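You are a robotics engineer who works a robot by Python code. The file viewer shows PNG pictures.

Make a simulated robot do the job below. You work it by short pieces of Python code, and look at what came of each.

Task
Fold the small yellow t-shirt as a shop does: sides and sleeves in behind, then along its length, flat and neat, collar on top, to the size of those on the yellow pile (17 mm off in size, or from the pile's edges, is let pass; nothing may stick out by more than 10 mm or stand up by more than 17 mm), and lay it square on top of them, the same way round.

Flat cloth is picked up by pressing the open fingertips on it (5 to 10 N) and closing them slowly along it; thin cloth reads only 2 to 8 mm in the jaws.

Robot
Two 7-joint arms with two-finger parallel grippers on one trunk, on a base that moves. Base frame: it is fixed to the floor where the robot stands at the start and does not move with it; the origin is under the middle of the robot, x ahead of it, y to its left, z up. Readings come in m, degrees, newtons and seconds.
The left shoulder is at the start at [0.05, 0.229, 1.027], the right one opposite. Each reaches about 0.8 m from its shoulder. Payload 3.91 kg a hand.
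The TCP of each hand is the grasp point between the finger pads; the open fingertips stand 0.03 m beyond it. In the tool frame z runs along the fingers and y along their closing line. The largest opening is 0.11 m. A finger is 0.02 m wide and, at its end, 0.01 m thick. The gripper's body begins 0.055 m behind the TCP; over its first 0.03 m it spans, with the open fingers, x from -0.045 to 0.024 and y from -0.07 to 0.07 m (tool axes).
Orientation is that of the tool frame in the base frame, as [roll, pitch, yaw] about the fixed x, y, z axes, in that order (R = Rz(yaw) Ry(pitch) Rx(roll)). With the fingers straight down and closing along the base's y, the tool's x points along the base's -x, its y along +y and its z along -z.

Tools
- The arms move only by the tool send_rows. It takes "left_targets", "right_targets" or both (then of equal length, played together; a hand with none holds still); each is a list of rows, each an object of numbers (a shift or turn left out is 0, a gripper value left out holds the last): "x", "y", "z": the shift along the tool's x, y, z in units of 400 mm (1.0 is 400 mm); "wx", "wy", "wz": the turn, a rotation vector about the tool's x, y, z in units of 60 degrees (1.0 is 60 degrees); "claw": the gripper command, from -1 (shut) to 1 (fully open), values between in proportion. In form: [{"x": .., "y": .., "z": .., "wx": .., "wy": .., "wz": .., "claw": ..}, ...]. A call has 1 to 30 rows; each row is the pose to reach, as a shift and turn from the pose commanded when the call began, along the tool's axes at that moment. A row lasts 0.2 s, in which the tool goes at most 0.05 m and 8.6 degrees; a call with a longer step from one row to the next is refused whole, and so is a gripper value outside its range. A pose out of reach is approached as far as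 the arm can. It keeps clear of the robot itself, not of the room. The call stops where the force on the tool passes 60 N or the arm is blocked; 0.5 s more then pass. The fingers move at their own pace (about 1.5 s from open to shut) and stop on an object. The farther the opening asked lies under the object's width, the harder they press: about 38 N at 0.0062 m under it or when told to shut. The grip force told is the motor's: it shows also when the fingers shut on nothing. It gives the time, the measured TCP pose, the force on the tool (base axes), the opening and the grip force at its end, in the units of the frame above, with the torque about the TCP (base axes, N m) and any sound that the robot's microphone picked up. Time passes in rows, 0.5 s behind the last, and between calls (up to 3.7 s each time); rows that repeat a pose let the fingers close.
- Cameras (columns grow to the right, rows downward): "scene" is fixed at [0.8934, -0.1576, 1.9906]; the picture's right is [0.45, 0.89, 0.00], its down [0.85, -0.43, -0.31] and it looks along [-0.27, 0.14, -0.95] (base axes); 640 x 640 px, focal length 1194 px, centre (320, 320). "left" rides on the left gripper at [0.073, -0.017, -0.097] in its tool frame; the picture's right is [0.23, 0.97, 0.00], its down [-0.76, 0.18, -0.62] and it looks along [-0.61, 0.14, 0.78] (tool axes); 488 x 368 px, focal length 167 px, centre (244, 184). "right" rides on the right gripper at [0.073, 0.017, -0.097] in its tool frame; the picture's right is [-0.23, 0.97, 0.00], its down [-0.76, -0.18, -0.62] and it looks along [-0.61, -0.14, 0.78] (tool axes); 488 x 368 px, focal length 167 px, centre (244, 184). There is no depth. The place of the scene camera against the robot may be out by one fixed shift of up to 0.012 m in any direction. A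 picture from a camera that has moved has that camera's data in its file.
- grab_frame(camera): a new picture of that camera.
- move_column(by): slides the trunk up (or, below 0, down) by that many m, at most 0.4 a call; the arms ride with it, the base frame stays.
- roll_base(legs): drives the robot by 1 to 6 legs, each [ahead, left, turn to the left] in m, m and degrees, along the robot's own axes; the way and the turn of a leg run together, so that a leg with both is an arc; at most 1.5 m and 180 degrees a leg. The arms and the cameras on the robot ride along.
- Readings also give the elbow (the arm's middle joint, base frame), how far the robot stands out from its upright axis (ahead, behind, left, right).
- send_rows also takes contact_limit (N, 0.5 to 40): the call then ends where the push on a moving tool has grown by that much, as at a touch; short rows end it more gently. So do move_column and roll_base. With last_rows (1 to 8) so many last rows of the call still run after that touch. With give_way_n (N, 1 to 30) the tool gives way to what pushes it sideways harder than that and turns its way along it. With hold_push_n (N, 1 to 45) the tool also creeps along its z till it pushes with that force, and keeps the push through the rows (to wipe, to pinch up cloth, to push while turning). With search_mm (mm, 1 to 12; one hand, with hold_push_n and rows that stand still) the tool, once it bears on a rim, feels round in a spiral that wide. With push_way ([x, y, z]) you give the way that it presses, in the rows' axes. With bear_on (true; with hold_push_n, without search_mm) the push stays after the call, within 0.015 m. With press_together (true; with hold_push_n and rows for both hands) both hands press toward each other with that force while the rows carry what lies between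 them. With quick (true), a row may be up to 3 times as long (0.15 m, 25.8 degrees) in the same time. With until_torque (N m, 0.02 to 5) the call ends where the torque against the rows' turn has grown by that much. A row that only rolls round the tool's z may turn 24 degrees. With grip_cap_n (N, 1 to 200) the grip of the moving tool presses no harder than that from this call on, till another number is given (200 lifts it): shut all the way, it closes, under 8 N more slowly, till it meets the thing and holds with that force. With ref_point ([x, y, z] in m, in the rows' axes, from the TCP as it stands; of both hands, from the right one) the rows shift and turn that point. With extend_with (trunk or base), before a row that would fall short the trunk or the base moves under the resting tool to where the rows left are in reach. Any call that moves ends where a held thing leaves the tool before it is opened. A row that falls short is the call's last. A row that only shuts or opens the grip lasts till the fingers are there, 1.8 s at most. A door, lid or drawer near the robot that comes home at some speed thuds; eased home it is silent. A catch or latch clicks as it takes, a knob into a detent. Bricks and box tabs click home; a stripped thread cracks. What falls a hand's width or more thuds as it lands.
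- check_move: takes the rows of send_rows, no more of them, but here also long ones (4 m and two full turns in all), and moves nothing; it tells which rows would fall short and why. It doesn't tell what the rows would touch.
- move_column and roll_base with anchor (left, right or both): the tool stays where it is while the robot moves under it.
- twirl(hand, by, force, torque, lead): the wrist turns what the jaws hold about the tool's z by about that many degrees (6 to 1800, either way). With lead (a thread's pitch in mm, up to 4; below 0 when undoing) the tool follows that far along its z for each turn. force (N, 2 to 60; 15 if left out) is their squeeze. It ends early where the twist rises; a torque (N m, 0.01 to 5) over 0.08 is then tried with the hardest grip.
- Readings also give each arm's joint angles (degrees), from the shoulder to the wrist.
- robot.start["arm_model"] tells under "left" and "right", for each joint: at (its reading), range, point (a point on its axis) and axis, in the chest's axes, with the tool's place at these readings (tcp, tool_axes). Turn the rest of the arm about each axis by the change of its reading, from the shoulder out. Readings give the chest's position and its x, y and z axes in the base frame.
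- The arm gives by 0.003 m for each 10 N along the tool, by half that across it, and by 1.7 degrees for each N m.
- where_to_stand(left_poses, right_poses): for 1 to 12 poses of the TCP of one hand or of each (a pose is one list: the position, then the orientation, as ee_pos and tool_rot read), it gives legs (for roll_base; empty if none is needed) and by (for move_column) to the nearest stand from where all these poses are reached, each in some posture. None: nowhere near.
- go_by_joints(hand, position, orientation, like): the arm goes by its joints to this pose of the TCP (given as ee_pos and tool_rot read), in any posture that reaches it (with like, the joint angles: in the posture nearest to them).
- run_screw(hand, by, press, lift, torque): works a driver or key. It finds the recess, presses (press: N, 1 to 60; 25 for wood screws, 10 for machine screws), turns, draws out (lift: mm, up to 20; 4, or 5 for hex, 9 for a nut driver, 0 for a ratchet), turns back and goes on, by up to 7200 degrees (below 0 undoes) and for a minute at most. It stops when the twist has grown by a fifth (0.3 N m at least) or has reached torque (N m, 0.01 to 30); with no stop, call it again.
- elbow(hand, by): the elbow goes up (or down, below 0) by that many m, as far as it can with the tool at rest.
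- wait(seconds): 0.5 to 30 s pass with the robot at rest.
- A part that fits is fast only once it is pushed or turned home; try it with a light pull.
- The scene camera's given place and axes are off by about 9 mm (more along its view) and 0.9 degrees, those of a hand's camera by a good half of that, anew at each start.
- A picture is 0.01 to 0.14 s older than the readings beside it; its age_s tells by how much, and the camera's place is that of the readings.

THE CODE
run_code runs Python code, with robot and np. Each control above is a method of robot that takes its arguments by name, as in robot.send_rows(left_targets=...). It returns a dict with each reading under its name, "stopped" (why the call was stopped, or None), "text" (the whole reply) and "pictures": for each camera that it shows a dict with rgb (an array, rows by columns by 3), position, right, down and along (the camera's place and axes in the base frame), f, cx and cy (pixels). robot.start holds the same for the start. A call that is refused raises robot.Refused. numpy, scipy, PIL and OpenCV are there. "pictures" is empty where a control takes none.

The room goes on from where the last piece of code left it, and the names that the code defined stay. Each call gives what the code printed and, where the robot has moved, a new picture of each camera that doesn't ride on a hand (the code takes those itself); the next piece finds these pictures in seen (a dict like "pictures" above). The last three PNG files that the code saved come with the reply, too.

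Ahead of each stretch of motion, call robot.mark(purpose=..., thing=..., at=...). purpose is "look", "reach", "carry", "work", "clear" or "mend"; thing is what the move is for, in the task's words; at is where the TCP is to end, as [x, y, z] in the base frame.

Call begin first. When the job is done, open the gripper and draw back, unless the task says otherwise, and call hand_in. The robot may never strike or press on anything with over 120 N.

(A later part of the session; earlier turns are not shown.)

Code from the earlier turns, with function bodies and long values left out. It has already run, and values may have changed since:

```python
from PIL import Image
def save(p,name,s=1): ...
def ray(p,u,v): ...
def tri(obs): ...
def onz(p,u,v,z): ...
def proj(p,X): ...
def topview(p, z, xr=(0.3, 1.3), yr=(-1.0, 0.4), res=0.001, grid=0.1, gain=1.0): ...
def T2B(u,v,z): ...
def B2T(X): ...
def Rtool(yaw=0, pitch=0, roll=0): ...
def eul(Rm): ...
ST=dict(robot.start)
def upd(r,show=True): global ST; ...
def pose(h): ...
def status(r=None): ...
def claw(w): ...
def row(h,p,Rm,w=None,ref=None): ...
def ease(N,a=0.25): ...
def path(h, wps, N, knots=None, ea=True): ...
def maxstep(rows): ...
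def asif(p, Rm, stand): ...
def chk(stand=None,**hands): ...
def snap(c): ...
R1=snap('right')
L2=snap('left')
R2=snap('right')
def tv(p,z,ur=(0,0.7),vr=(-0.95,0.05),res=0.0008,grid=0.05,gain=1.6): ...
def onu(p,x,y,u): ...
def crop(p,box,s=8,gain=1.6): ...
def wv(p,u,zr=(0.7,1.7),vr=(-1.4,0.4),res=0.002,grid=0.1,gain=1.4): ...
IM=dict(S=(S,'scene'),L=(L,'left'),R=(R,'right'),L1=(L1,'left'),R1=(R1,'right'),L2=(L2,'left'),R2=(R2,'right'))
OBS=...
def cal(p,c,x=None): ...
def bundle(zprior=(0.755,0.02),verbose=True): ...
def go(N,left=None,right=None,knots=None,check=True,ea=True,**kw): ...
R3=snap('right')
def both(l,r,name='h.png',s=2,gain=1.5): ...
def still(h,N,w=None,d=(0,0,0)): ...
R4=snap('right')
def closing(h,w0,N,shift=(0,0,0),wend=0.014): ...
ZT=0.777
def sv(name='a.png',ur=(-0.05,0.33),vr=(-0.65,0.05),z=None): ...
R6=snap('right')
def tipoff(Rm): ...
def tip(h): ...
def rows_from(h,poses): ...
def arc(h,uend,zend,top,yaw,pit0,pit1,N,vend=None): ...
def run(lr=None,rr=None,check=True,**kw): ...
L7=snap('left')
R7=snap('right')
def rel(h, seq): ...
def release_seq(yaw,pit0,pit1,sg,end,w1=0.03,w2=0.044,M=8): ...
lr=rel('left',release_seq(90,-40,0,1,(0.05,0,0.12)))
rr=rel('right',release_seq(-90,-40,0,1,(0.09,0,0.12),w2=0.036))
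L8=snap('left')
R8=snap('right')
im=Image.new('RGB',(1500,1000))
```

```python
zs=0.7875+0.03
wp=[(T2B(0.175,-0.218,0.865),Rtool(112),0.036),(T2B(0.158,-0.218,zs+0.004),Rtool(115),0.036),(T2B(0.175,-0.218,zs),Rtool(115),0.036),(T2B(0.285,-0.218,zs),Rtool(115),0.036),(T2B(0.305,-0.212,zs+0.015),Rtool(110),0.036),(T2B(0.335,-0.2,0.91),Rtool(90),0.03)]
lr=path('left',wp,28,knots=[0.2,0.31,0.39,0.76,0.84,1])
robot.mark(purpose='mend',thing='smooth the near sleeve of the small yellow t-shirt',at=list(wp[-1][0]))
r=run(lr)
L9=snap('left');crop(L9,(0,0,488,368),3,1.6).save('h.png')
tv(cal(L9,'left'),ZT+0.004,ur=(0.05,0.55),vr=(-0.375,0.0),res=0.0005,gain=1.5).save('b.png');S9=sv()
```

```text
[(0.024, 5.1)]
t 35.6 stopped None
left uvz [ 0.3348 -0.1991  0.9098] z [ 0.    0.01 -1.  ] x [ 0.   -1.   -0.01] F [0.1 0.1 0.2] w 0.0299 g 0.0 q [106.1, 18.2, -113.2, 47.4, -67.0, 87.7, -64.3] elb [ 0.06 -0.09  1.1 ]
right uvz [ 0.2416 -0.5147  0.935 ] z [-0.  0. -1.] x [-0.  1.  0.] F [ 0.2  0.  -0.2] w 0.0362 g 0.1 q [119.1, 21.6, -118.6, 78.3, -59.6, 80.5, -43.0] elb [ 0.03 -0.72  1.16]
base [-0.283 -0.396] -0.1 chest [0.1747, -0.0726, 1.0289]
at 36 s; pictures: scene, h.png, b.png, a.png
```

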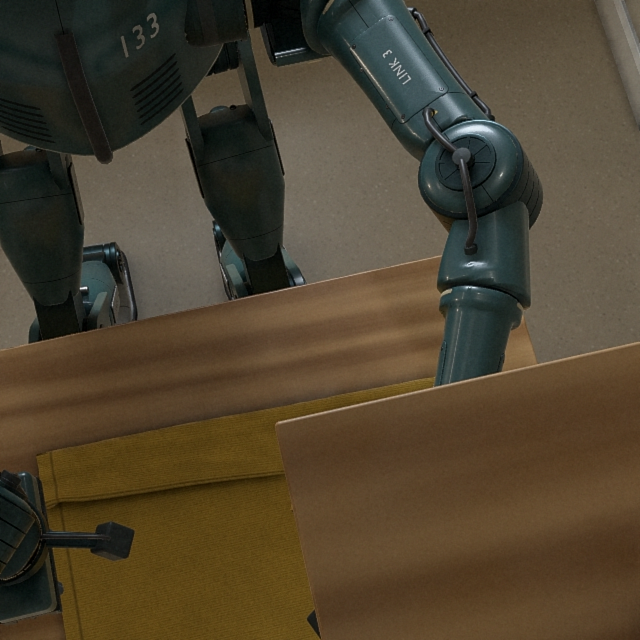

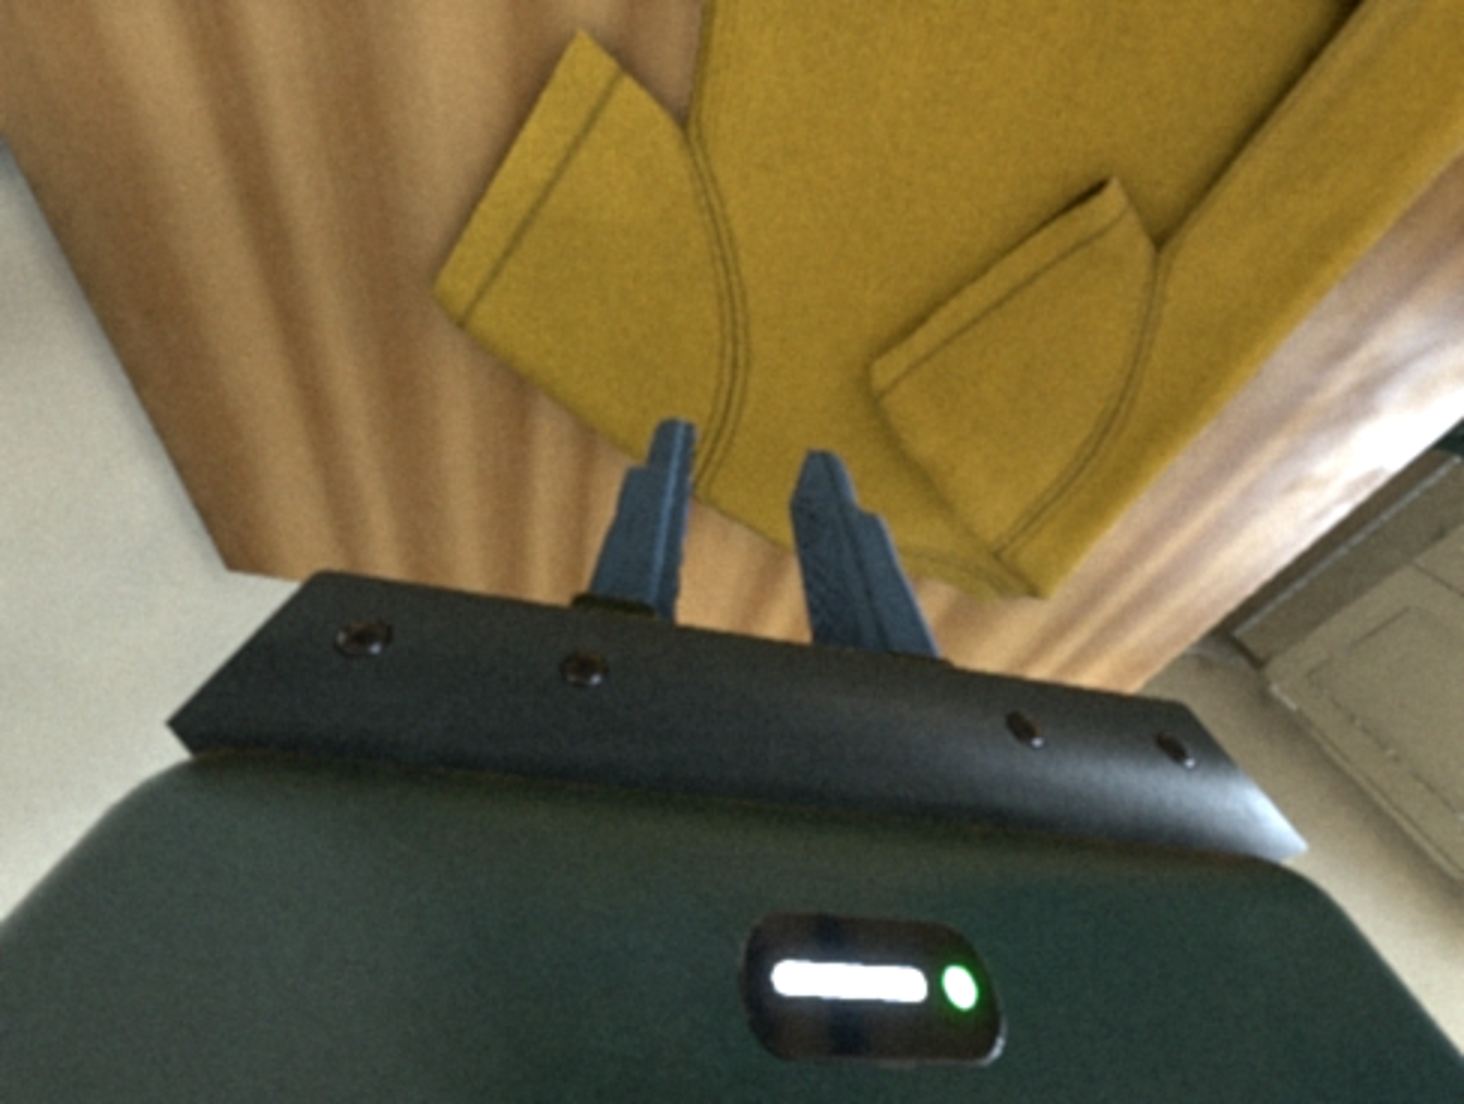

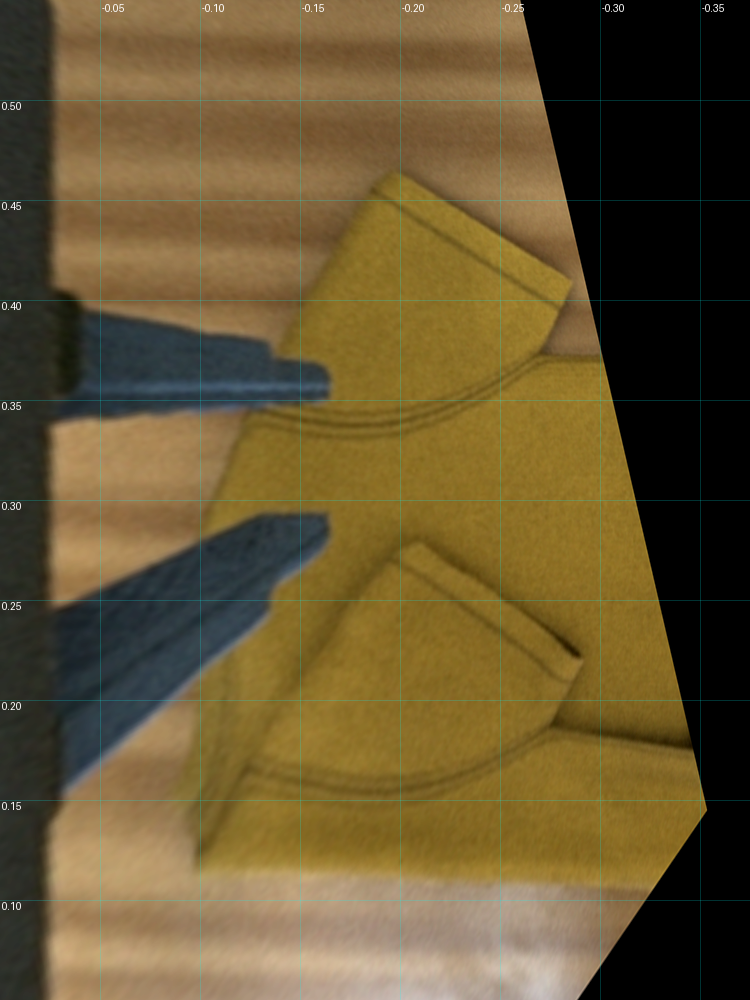

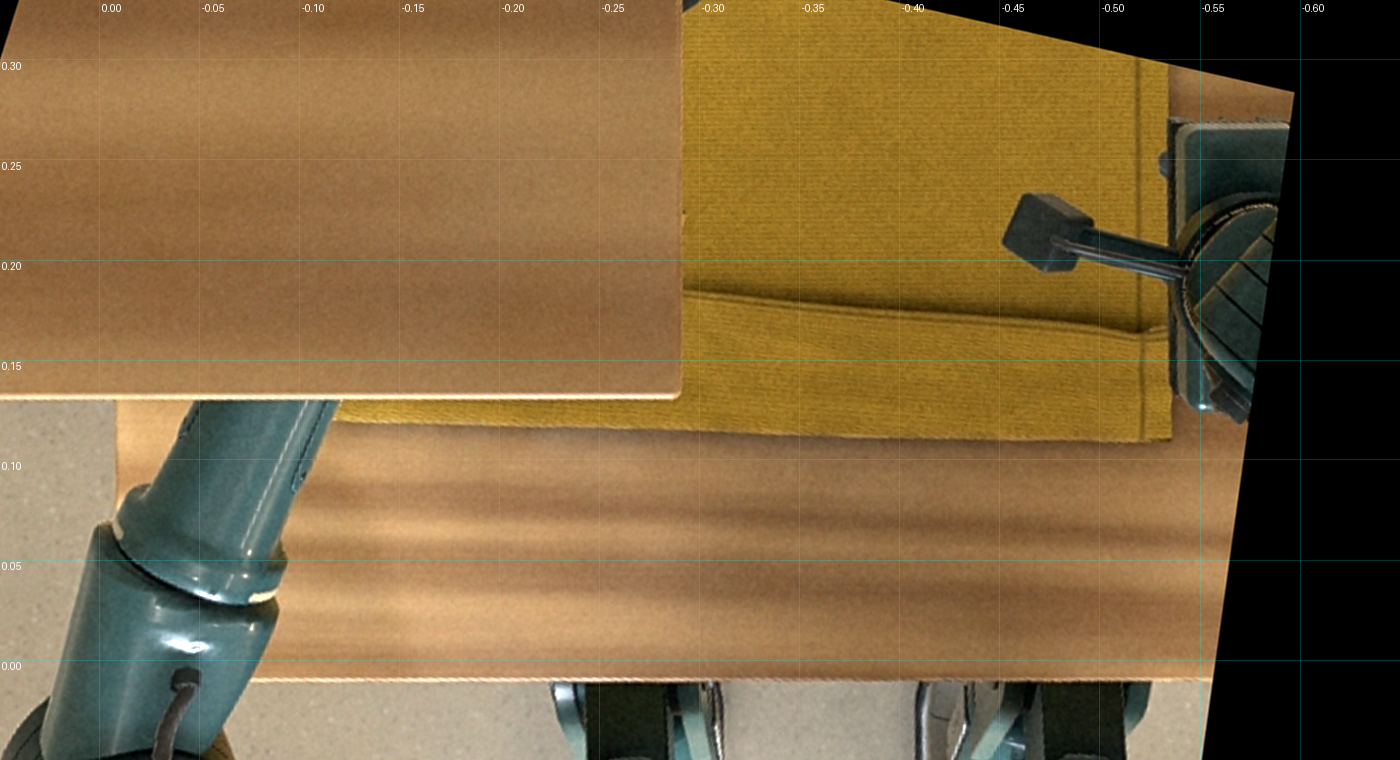

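```python
def redc(p,box):
    a=np.asarray(p['rgb']).astype(float)[box[1]:box[3],box[0]:box[2]]
    m=(a[...,0]/(a[...,1]+1))>1.85;m&=a[...,0]>60
    return m
R9=snap('right')
IM['R8']=(R8,'right');IM['L9']=(L9,'left');IM['R3']=(R3,'right')
OBS['hemN']['R3']=((1416-976)/2,352/2)
OBS['p_tom']['R8']=((1745-976)/2,369/2);OBS['p_stem']['R8']=((1693-976)/2,381/2)
OBS['TBL']['L9']=(226/3,568/3)
OBS['p_colbot']['R8']=((1622-976)/2,397/2)
del OBS['hemN']['R3'];del IM['R3']
zt,PT=bundle((0.777,0.001))
im=Image.new('RGB',(1400,1400))
for i,(p,c) in enumerate([(R8,'right'),(R2,'right'),(L2,'left'),(R1,'right')]):
    im.paste(tv(cal(p,c),0.815,ur=(0.24,0.52),vr=(-0.82,-0.54),res=0.0004,grid=0.02,gain=1.5),((i%2)*700,(i//2)*700))
im.save('a.png')
im=Image.new('RGB',(1440,1100));im.paste(crop(R8,(270,120,440,230),6,1.5),(0,0));im.paste(crop(R4,(360,175,488,295),4,1.5),(0,660));im.paste(crop(R6,(380,165,488,295),4,1.5),(520,660));im.paste(crop(R7,(410,290,488,368),5,1.5),(1000,660));im.save('b.png')
```

```text
zt 0.7767574968106246 cost 33.50159892288339
scene [ 0.46 -0.26 -0.05] [ 0.4 -6.3  8.5]
left [-0.24  0.35  0.59] [-7.8  2.   2.6]
right [-0.33 -0.06  0.23] [ 5.2 -1.3 -5.5]
TFL [-0.01   -0.0094  0.7767] {'S': (-0.6, 0.3), 'L': (0.5, -0.4), 'R': (0.4, -0.3), 'L1': (-0.0, 0.9), 'L2': (-0.2, 0.0)}
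TFR [-0.0129 -0.9037  0.7768] {'R': (-0.2, -0.1), 'R1': (0.1, 0.1), 'R2': (0.1, -0.2)}
TBL [ 0.6077 -0.007   0.7767] {'L2': (0.3, 0.0), 'R1': (-0.4, 0.5), 'L9': (0.1, 0.2)}
hemN [ 0.1226 -0.5324  0.7799] {'S': (-0.1, 0.0), 'L': (-0.1, -0.1), 'R': (-0.2, 0.2), 'L1': (0.1, -0.5), 'R1': (0.1, 0.0), 'L2': (-0.0, 0.2), 'R2': (0.2, -0.1)}
hemF [ 0.448  -0.5326  0.78  ] {'L': (0.3, -0.3), 'R1': (0.5, 0.3), 'R2': (-0.4, 0.2)}
slA [ 0.0289 -0.1936  0.78  ] {'S': (0.1, 0.4), 'L': (-0.0, 0.2), 'L2': (0.0, -0.3)}
slB [ 0.0858 -0.2854  0.7796] {'S': (-0.7, -0.4), 'L': (-1.5, 0.4), 'L2': (-0.4, 0.6), 'R1': (-0.8, -0.3), 'L3': (0.0, 0.4)}
neckN [ 0.2292 -0.0918  0.7798] {'L': (0.1, 0.1), 'L2': (-0.4, 0.2), 'R1': (-0.0, -0.4)}
neckF [ 0.355  -0.0909  0.7799] {'L2': (0.8, -0.6), 'R1': (-0.2, 0.6)}
pit [ 0.1212 -0.2699  0.7794] {'S': (1.5, -0.4), 'L2': (0.2, -0.3), 'R1': (0.9, -0.4), 'L3': (-0.1, -0.5)}
fslB [ 0.4884 -0.2858  0.7798] {'L2': (0.1, 0.9), 'R2': (-0.3, -0.3)}
p_tom [ 0.4584 -0.6714  0.8132] {'L2': (1.0, 0.3), 'R2': (-0.1, 0.4), 'R1': (-0.1, 0.0), 'R8': (-0.3, 0.3)}
p_stem [ 0.4127 -0.6662  0.8214] {'L2': (-0.8, -0.6), 'R2': (0.5, -0.4), 'R8': (0.4, -0.1)}
p_neckL [ 0.2846 -0.6413  0.804 ] {'L2': (-0.1, -0.4), 'R2': (0.4, 0.3)}
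p_colbot [ 0.3558 -0.6768  0.8171] {'L2': (0.2, -0.0), 'R2': (-0.1, 0.3), 'R8': (-0.1, 0.0)}
at 36 s; pictures: a.png, b.png
```

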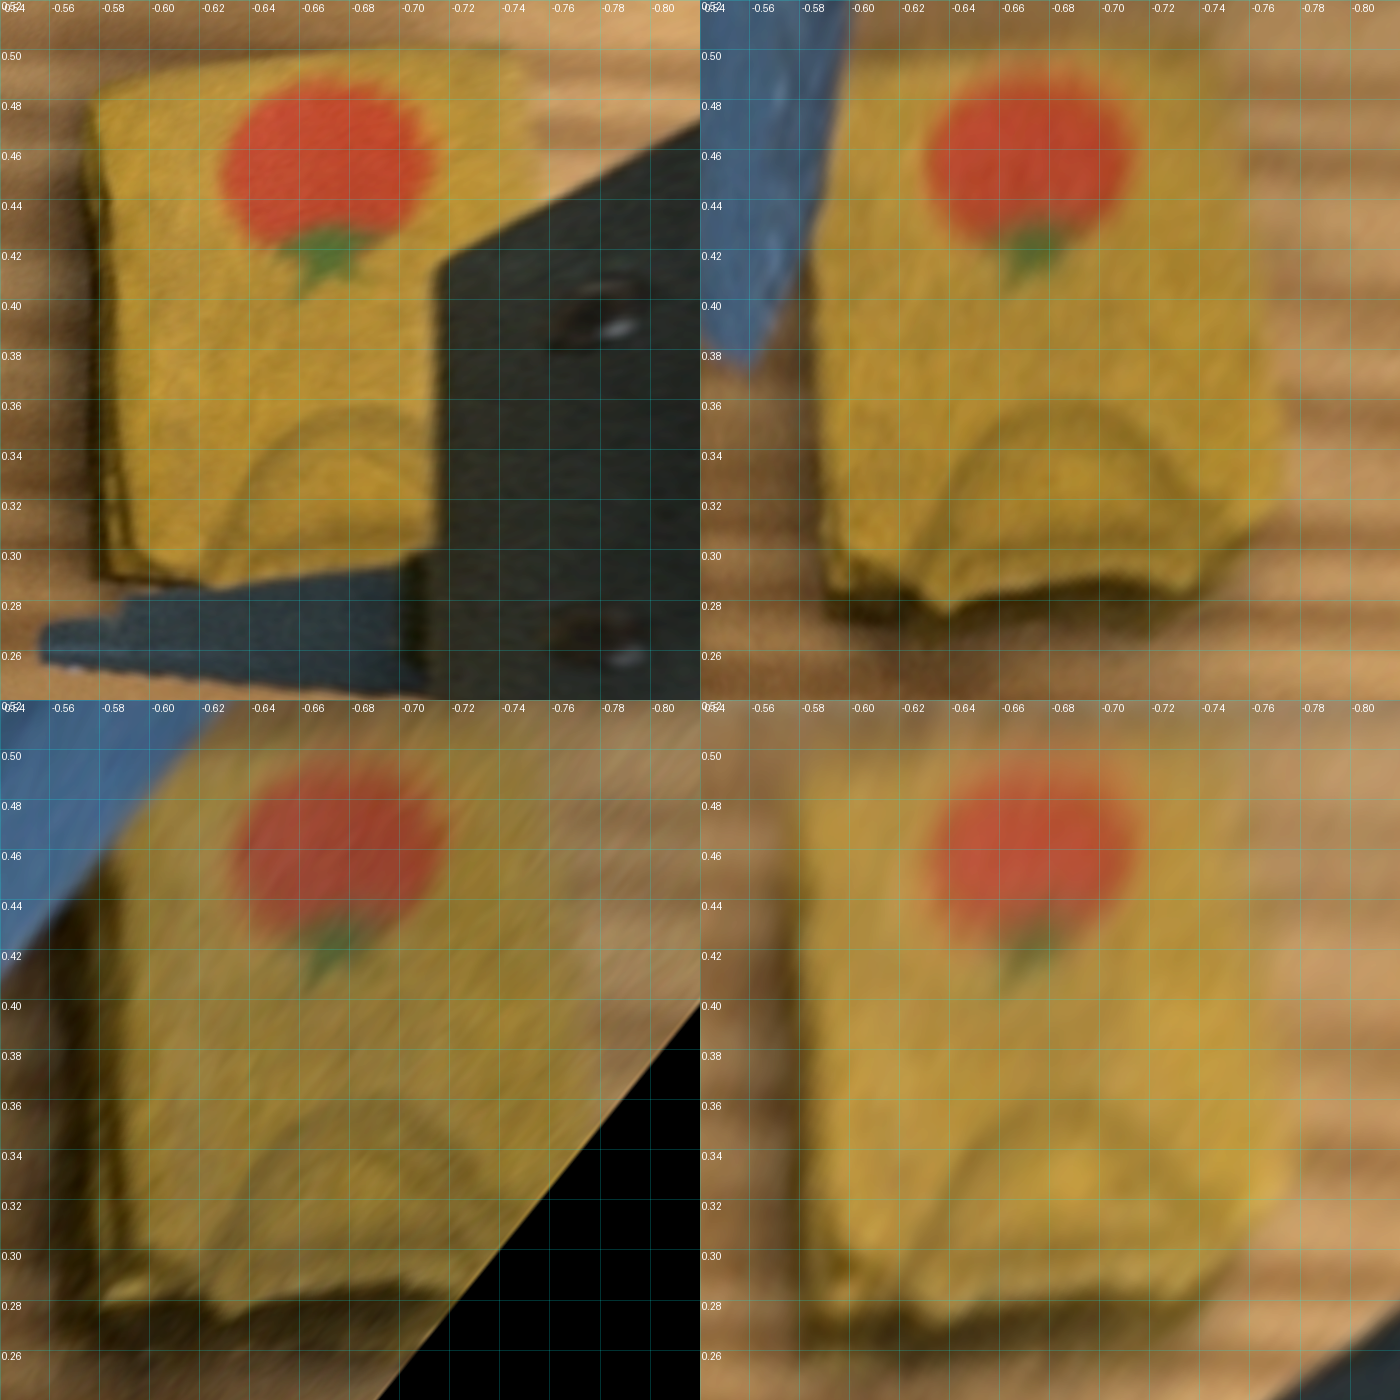

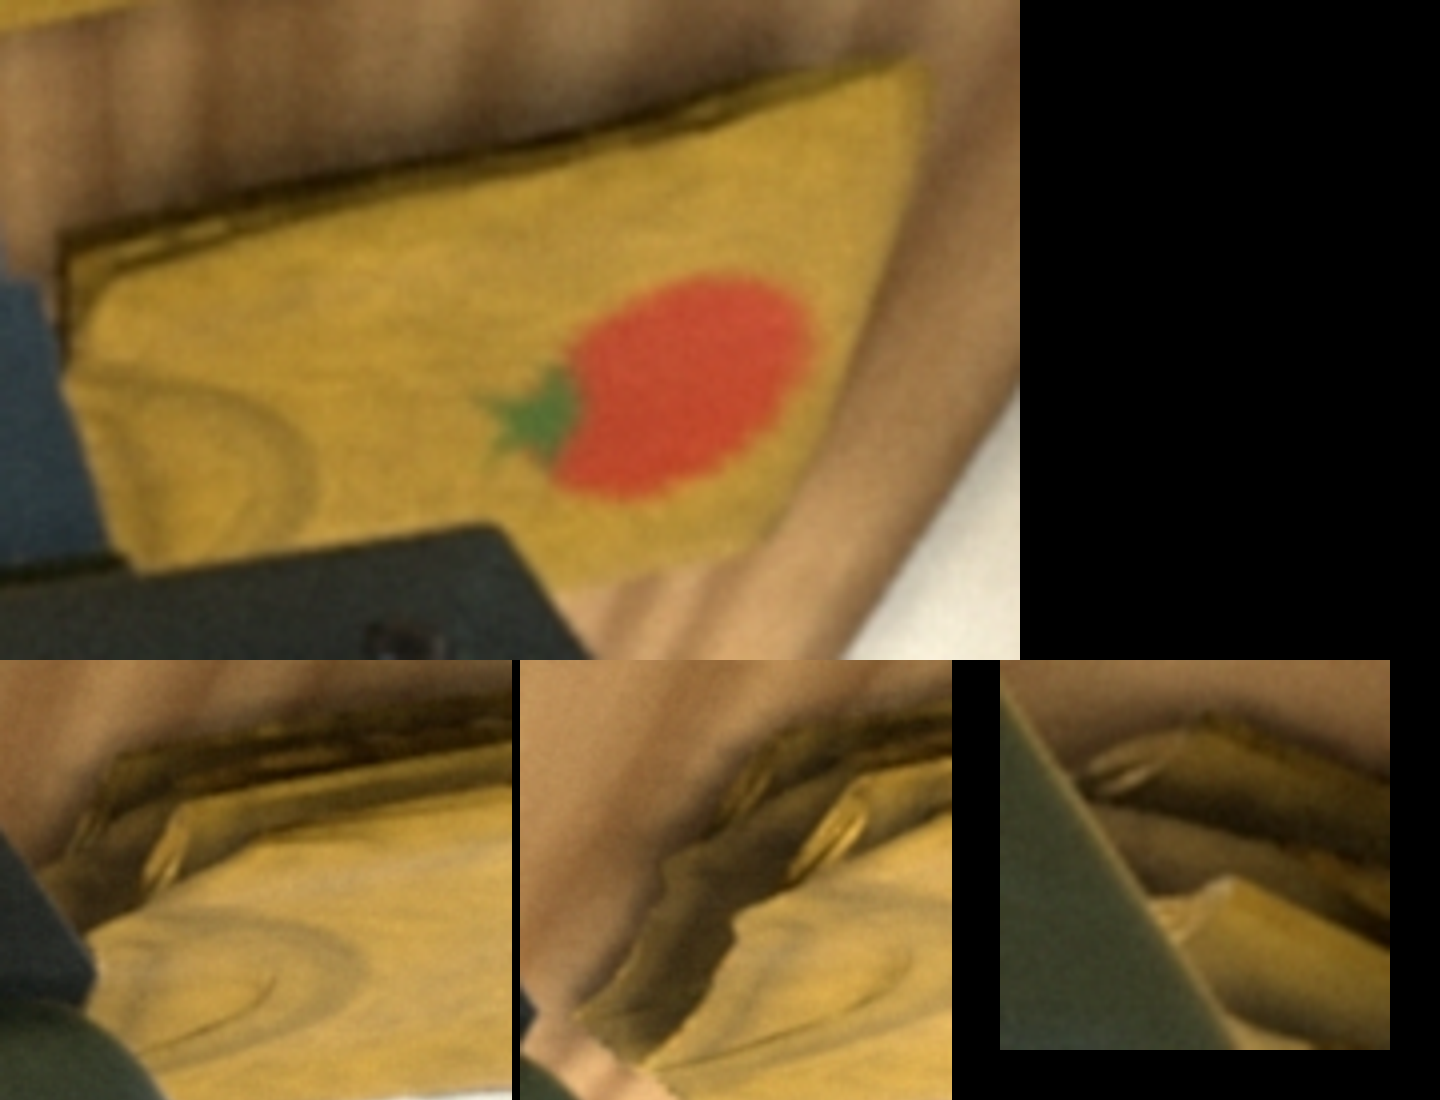

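```python
robot.mark(purpose='reach',thing='far sleeve and hem corner of the small yellow t-shirt',at=list(T2B(0.440,-0.198,0.826)))
r=upd(robot.roll_base(legs=[[0.082,0,0]]))
r=go(7,left=[(T2B(0.440,-0.198,0.826),Rtool(90),0.032)],right=[(T2B(0.346,-0.516,0.824),Rtool(-90),0.032)])
L10=snap('left');R10=snap('right');both(L10,R10)
im=Image.new('RGB',(1500,750))
im.paste(tv(cal(L10,'left'),ZT+0.003,ur=(0.25,0.55),vr=(-0.33,-0.03),res=0.0004,grid=0.02),(0,0))
im.paste(tv(cal(R10,'right'),ZT+0.003,ur=(0.15,0.45),vr=(-0.68,-0.38),res=0.0004,grid=0.02),(750,0));im.save('a.png')
def fingers_px(h,p,c):
    P_,Rm=pose(h);w=ST[h+'_width']
    return [proj(cal(p,c),P_+Rm@np.array([0.01,s*w/2,0.03]))[0].round(1) for s in(-1,1)]
print(fingers_px('left',L10,'left'),fingers_px('right',R10,'right'))
im=Image.new('RGB',(1600,800));im.paste(crop(L10,(195,100,295,200),8,1.5),(0,0));im.paste(crop(R10,(193,100,293,200),8,1.5),(800,0));im.save('b.png')
```

```text
t 36.9 stopped None
left uvz [ 0.4165 -0.1988  0.9097] z [-0.    0.01 -1.  ] x [ 0.   -1.   -0.01] F [-0.1 -0.1  0. ] w 0.0299 g 0.1 q [106.1, 18.2, -113.2, 47.3, -67.0, 87.7, -64.3] elb [ 0.14 -0.09  1.1 ]
right uvz [ 0.3235 -0.5138  0.9339] z [ 0.  0. -1.] x [-0.  1.  0.] F [ 0.5  0.1 -0.3] w 0.0362 g 0.0 q [119.1, 21.5, -118.6, 78.4, -59.8, 80.3, -42.8] elb [ 0.11 -0.72  1.16]
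base [-0.207 -0.394] -0.1 chest [0.2544, -0.0926, 1.029]
[(0.0148, 0.05), (0.0191, 0.05)]
t 39.5 stopped None
left uvz [ 0.4408 -0.199   0.8271] z [-0. -0. -1.] x [ 0. -1.  0.] F [-0.1  0.1  0.1] w 0.033 g 0.1 q [95.3, 12.4, -113.1, 34.0, -68.6, 82.4, -70.8] elb [ 0.15 -0.12  1.05]
right uvz [ 0.3462 -0.516   0.8242] z [ 0.  0. -1.] x [-0.01  1.    0.  ] F [0.2 0.3 0.1] w 0.0322 g 0.0 q [106.9, 19.4, -121.6, 74.3, -66.4, 70.5, -43.9] elb [ 0.14 -0.71  1.11]
base [-0.207 -0.394] -0.1 chest [0.2545, -0.0927, 1.029]
[array([236. , 141.8]), array([274.8, 149.9])] [array([217.3, 155.3]), array([252.9, 147.6])]
at 39 s; pictures: scene, h.png, a.png, b.png
```

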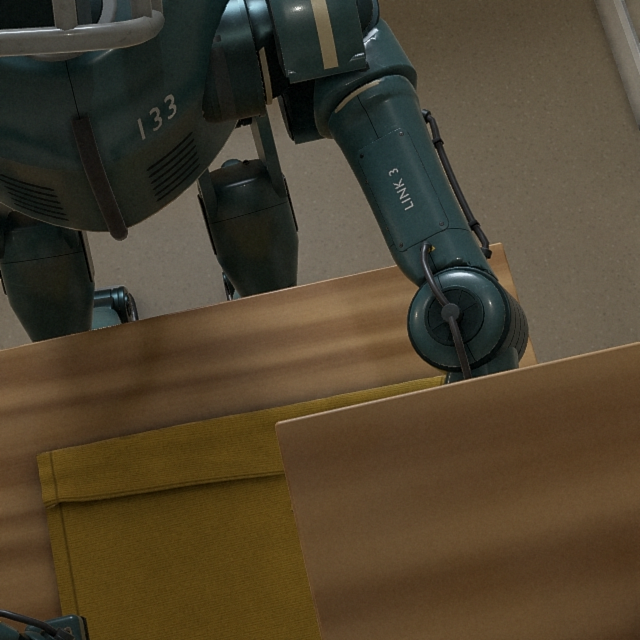

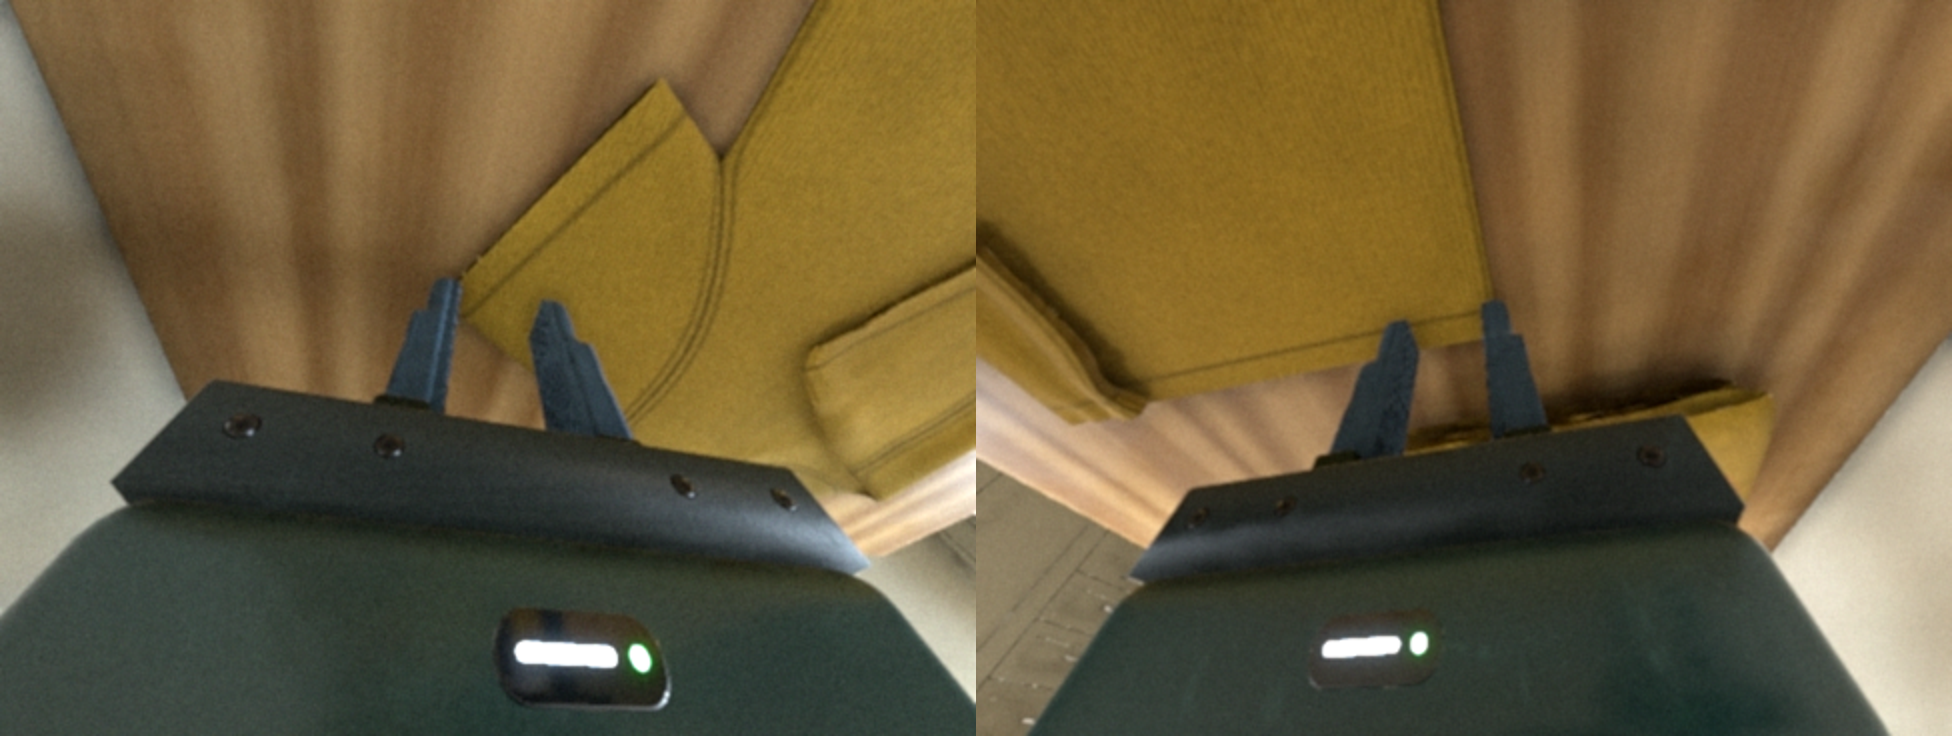

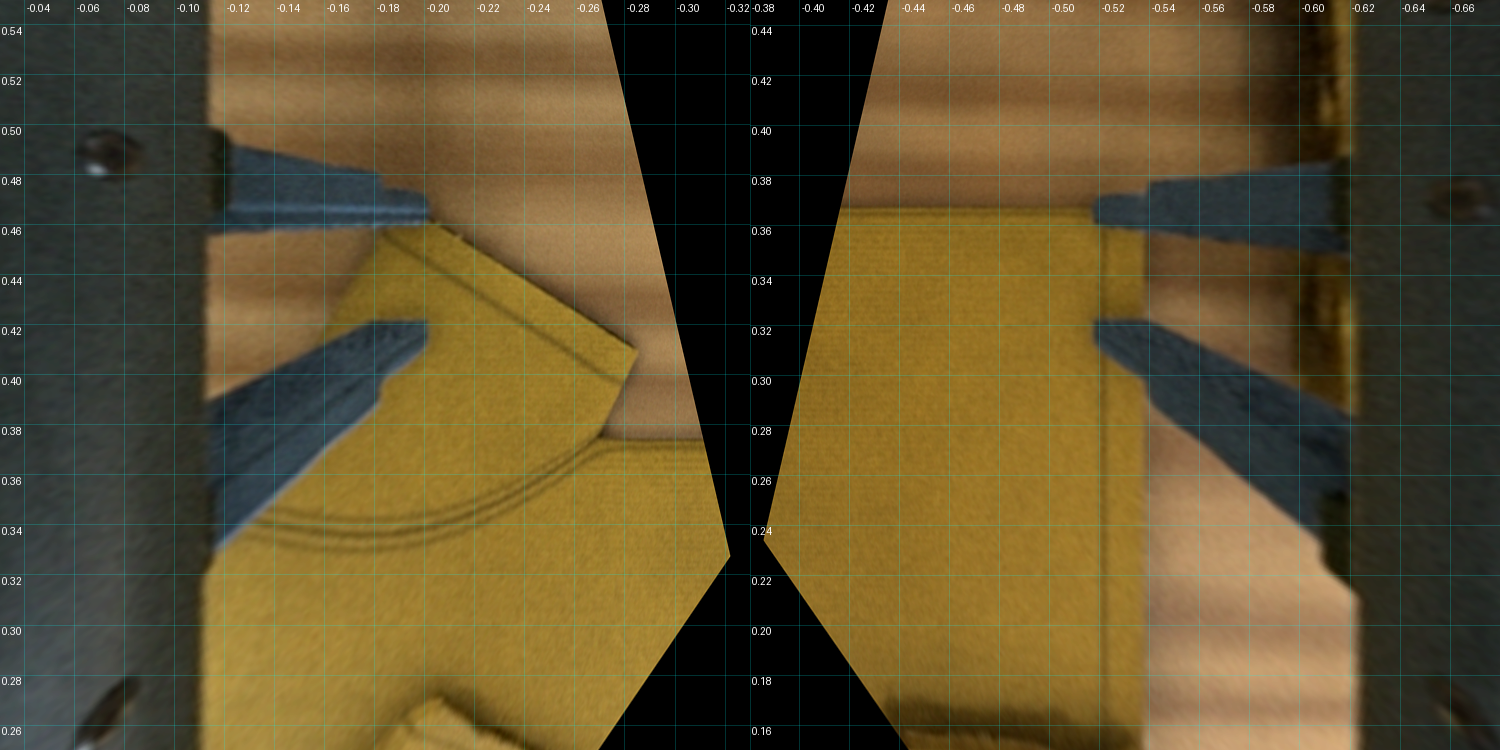

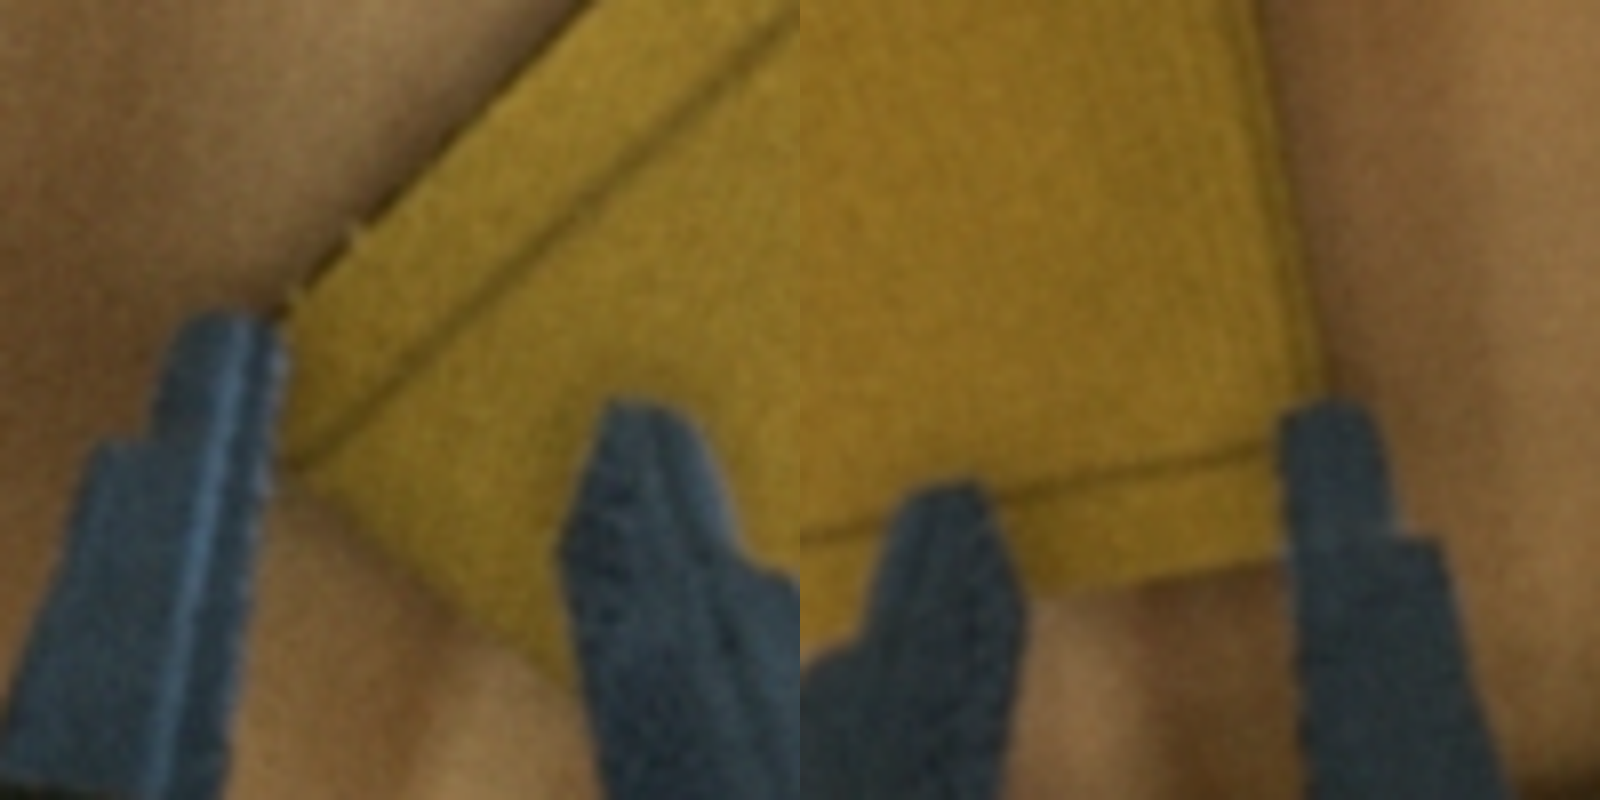

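```python
def dvec(d): return T2B(*d)-T2B(0,0,0)
def pinch_rows(h,d0,w0,sweep,npress=7,nclose=6,wend=0.014,wshut=0.005):
    p,Rm=pose(h);out=[]
    for i in range(npress): out.append(row(h,p+dvec(d0)*min(1,(i+1)/3),Rm))
    q=p+dvec(d0);sw=dvec(sweep)
    for i in range(2*nclose):
        w=w0+(wend-w0)*(i//2+1)/nclose;ws=w0+(wend-w0)*(i+1)/(2*nclose)
        out.append(row(h,q+sw*(w0-ws)/2,Rm,w))
    out.append(row(h,q+sw*(w0-(wend+wshut)/2)/2,Rm,0))
    out+=[row(h,q+sw*(w0-wshut)/2,Rm,0)]*2
    return out
robot.mark(purpose='work',thing='pinch up far sleeve and hem corner of the small yellow t-shirt',at=list(T2B(0.422,-0.197,0.811)))
r=run(pinch_rows('left',(-0.005,0.002,-0.012),0.033,(-1,0,0)),pinch_rows('right',(0,-0.004,-0.012),0.032,(-1,0,0)),check=False,hold_push_n=7)
L11=snap('left');R11=snap('right');both(L11,R11)
im=Image.new('RGB',(1500,750))
im.paste(tv(cal(L11,'left'),ZT+0.003,ur=(0.25,0.55),vr=(-0.33,-0.03),res=0.0004,grid=0.02),(0,0))
im.paste(tv(cal(R11,'right'),ZT+0.003,ur=(0.15,0.45),vr=(-0.68,-0.38),res=0.0004,grid=0.02),(750,0));im.save('b.png');S11=sv()
```

```text
[(0.0044, 0.0), (0.0042, 0.0)]
t 45.6 stopped None
left uvz [ 0.4223 -0.1972  0.8102] z [ 0.01 -0.   -1.  ] x [ 0. -1.  0.] F [1.9 0.1 7.7] w 0.0042 g 12.7 q [96.1, 18.0, -113.8, 46.4, -70.4, 78.2, -64.8] elb [ 0.15 -0.09  1.05]
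right uvz [ 0.334  -0.5197  0.8083] z [ 0.01  0.   -1.  ] x [-0.  1.  0.] F [2.3 0.  5.9] w 0.0042 g 23.3 q [106.3, 20.9, -122.5, 78.4, -68.6, 68.1, -41.1] elb [ 0.13 -0.72  1.1 ]
base [-0.207 -0.394] -0.1 chest [0.2539, -0.0925, 1.0291]
at 46 s; pictures: scene, h.png, b.png, a.png
```

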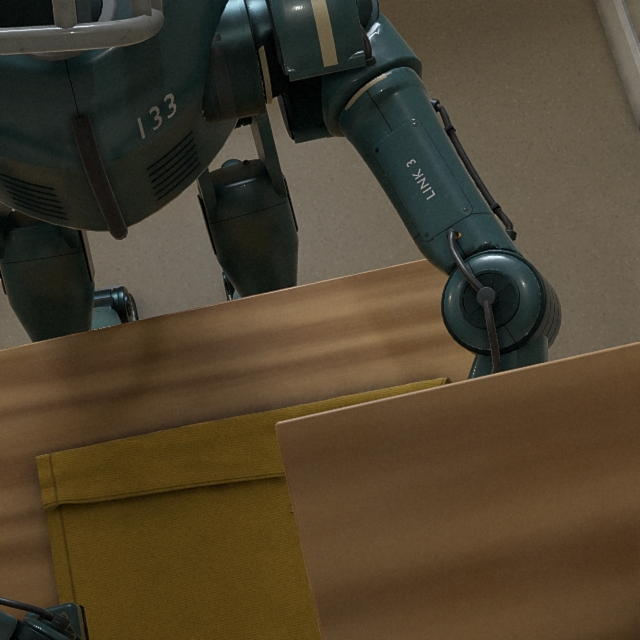

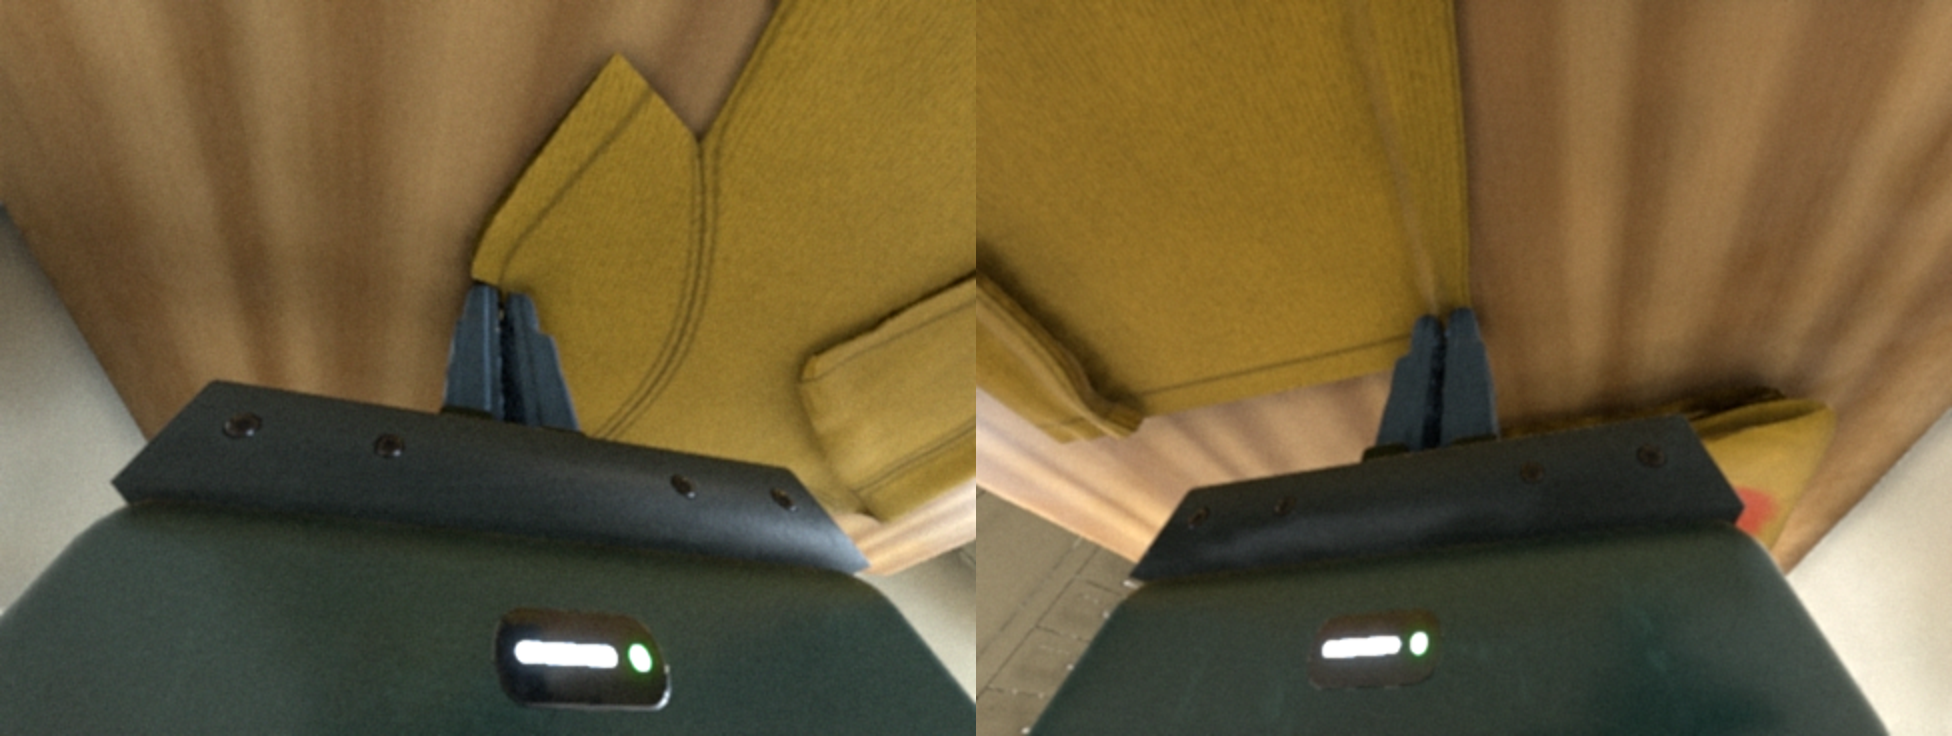

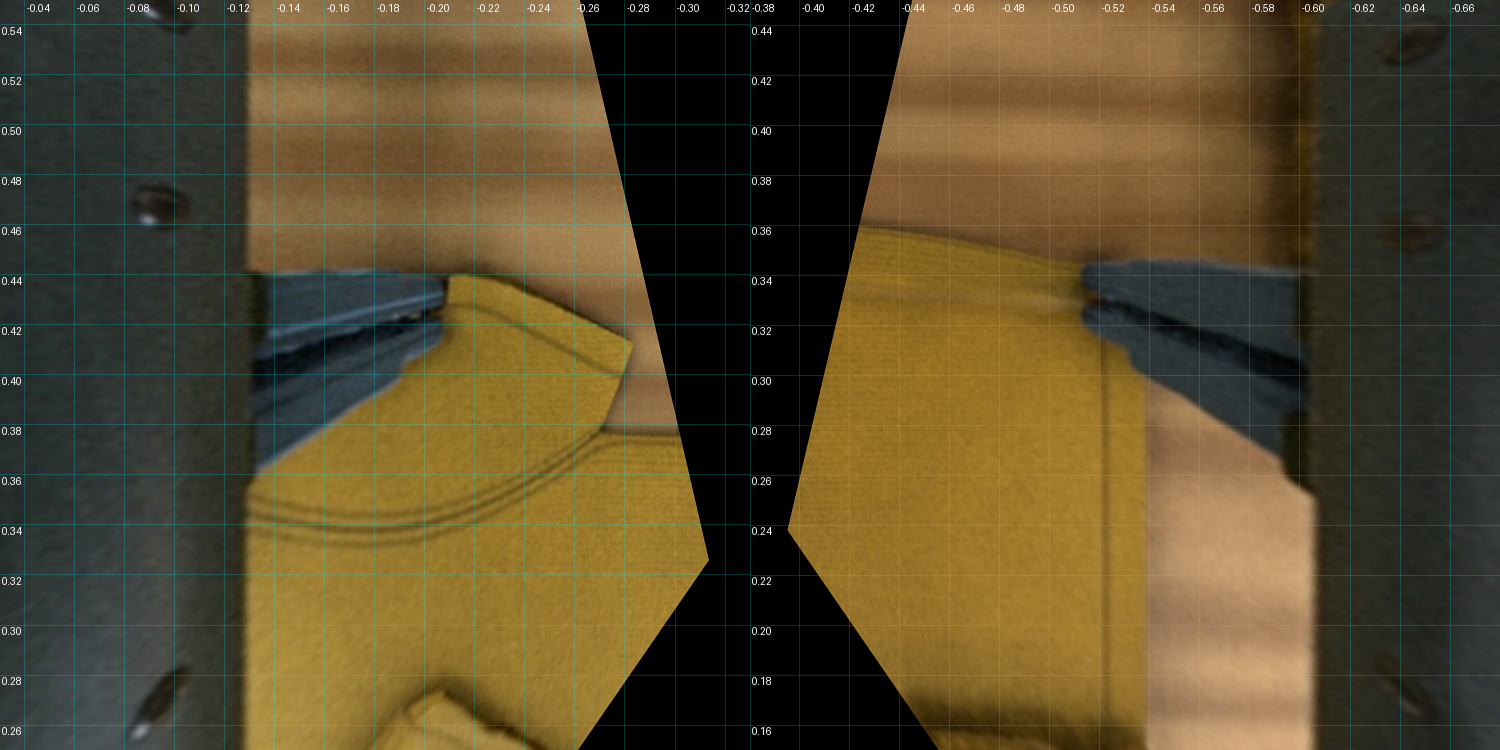

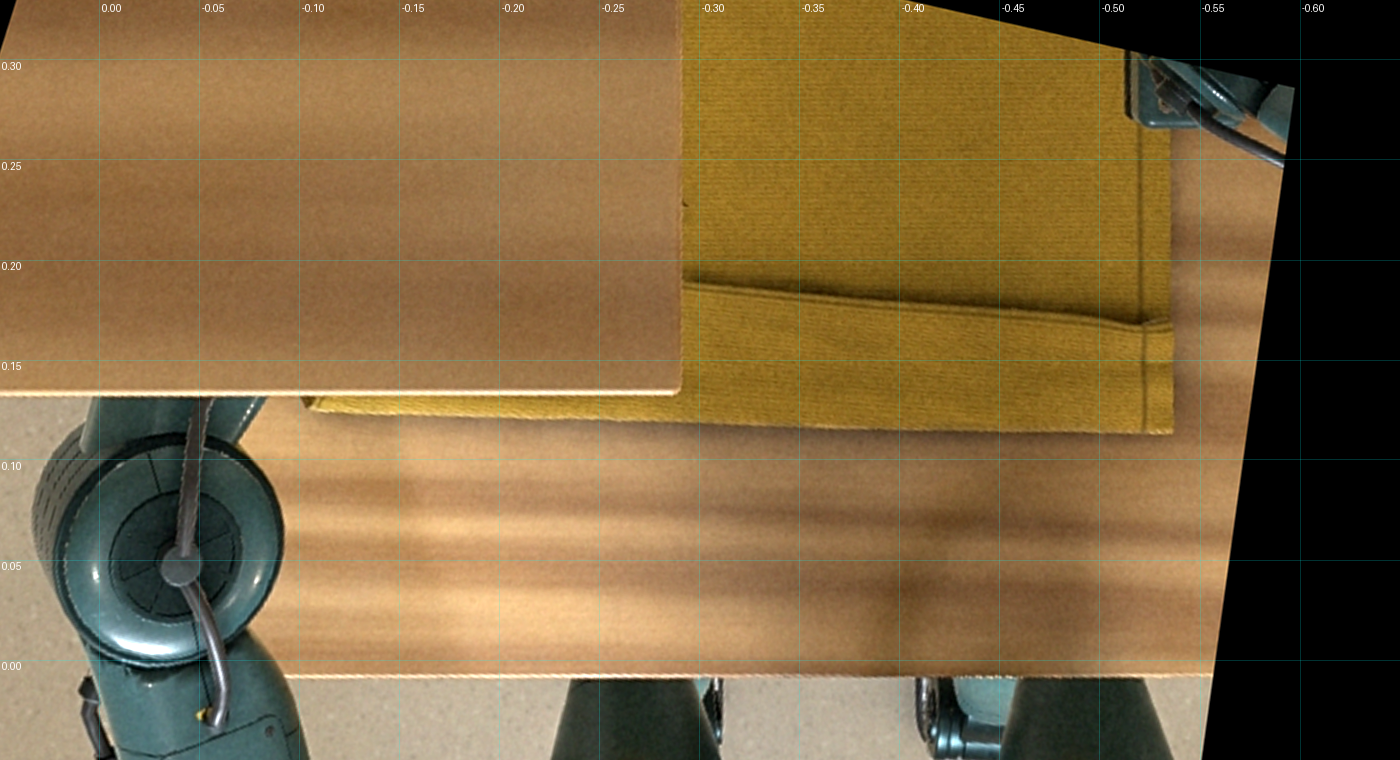

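```python
lr=arc('left',0.194,0.799,0.781+0.098,90,0,28,18)
rr=arc('right',0.276,0.794,0.778+0.034,-90,0,40,18)
robot.mark(purpose='work',thing='fold the far side and sleeve of the small yellow t-shirt in',at=list(T2B(0.18,-0.197,0.825)))
r=run(lr,rr)
print(tip('left'),tip('right'))
L12=snap('left');R12=snap('right');both(L12,R12);S12=sv()
im=Image.new('RGB',(1500,750))
im.paste(tv(cal(L12,'left'),ZT+0.008,ur=(0.07,0.37),vr=(-0.35,-0.05),res=0.0004,grid=0.02),(0,0))
im.paste(tv(cal(R12,'right'),ZT+0.005,ur=(0.07,0.37),vr=(-0.63,-0.33),res=0.0004,grid=0.02),(750,0));im.save('b.png')
```

```text
[(0.0242, 1.82), (0.0073, 2.6)]
t 49.6 stopped None
left uvz [ 0.1793 -0.1967  0.8226] z [ 0.46  0.   -0.89] x [ 0. -1. -0.] F [0.1 0.9 0.1] w 0.0042 g 11.8 q [111.9, 55.4, -123.4, 139.4, -122.6, 69.1, 1.2] elb [0.03 0.08 1.09]
right uvz [ 0.2552 -0.5194  0.8129] z [ 0.64  0.   -0.77] x [-0.01  1.   -0.  ] F [-0.   0.1  0.3] w 0.0035 g 38.0 q [111.4, 31.8, -128.2, 125.9, -134.6, 64.8, 19.8] elb [ 0.1  -0.77  1.12]
base [-0.207 -0.394] -0.1 chest [0.2545, -0.0924, 1.0295]
[ 0.19314931 -0.19660556  0.79598972] [ 0.27429513 -0.51937974  0.78978474]
at 50 s; pictures: scene, h.png, a.png, b.png
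```

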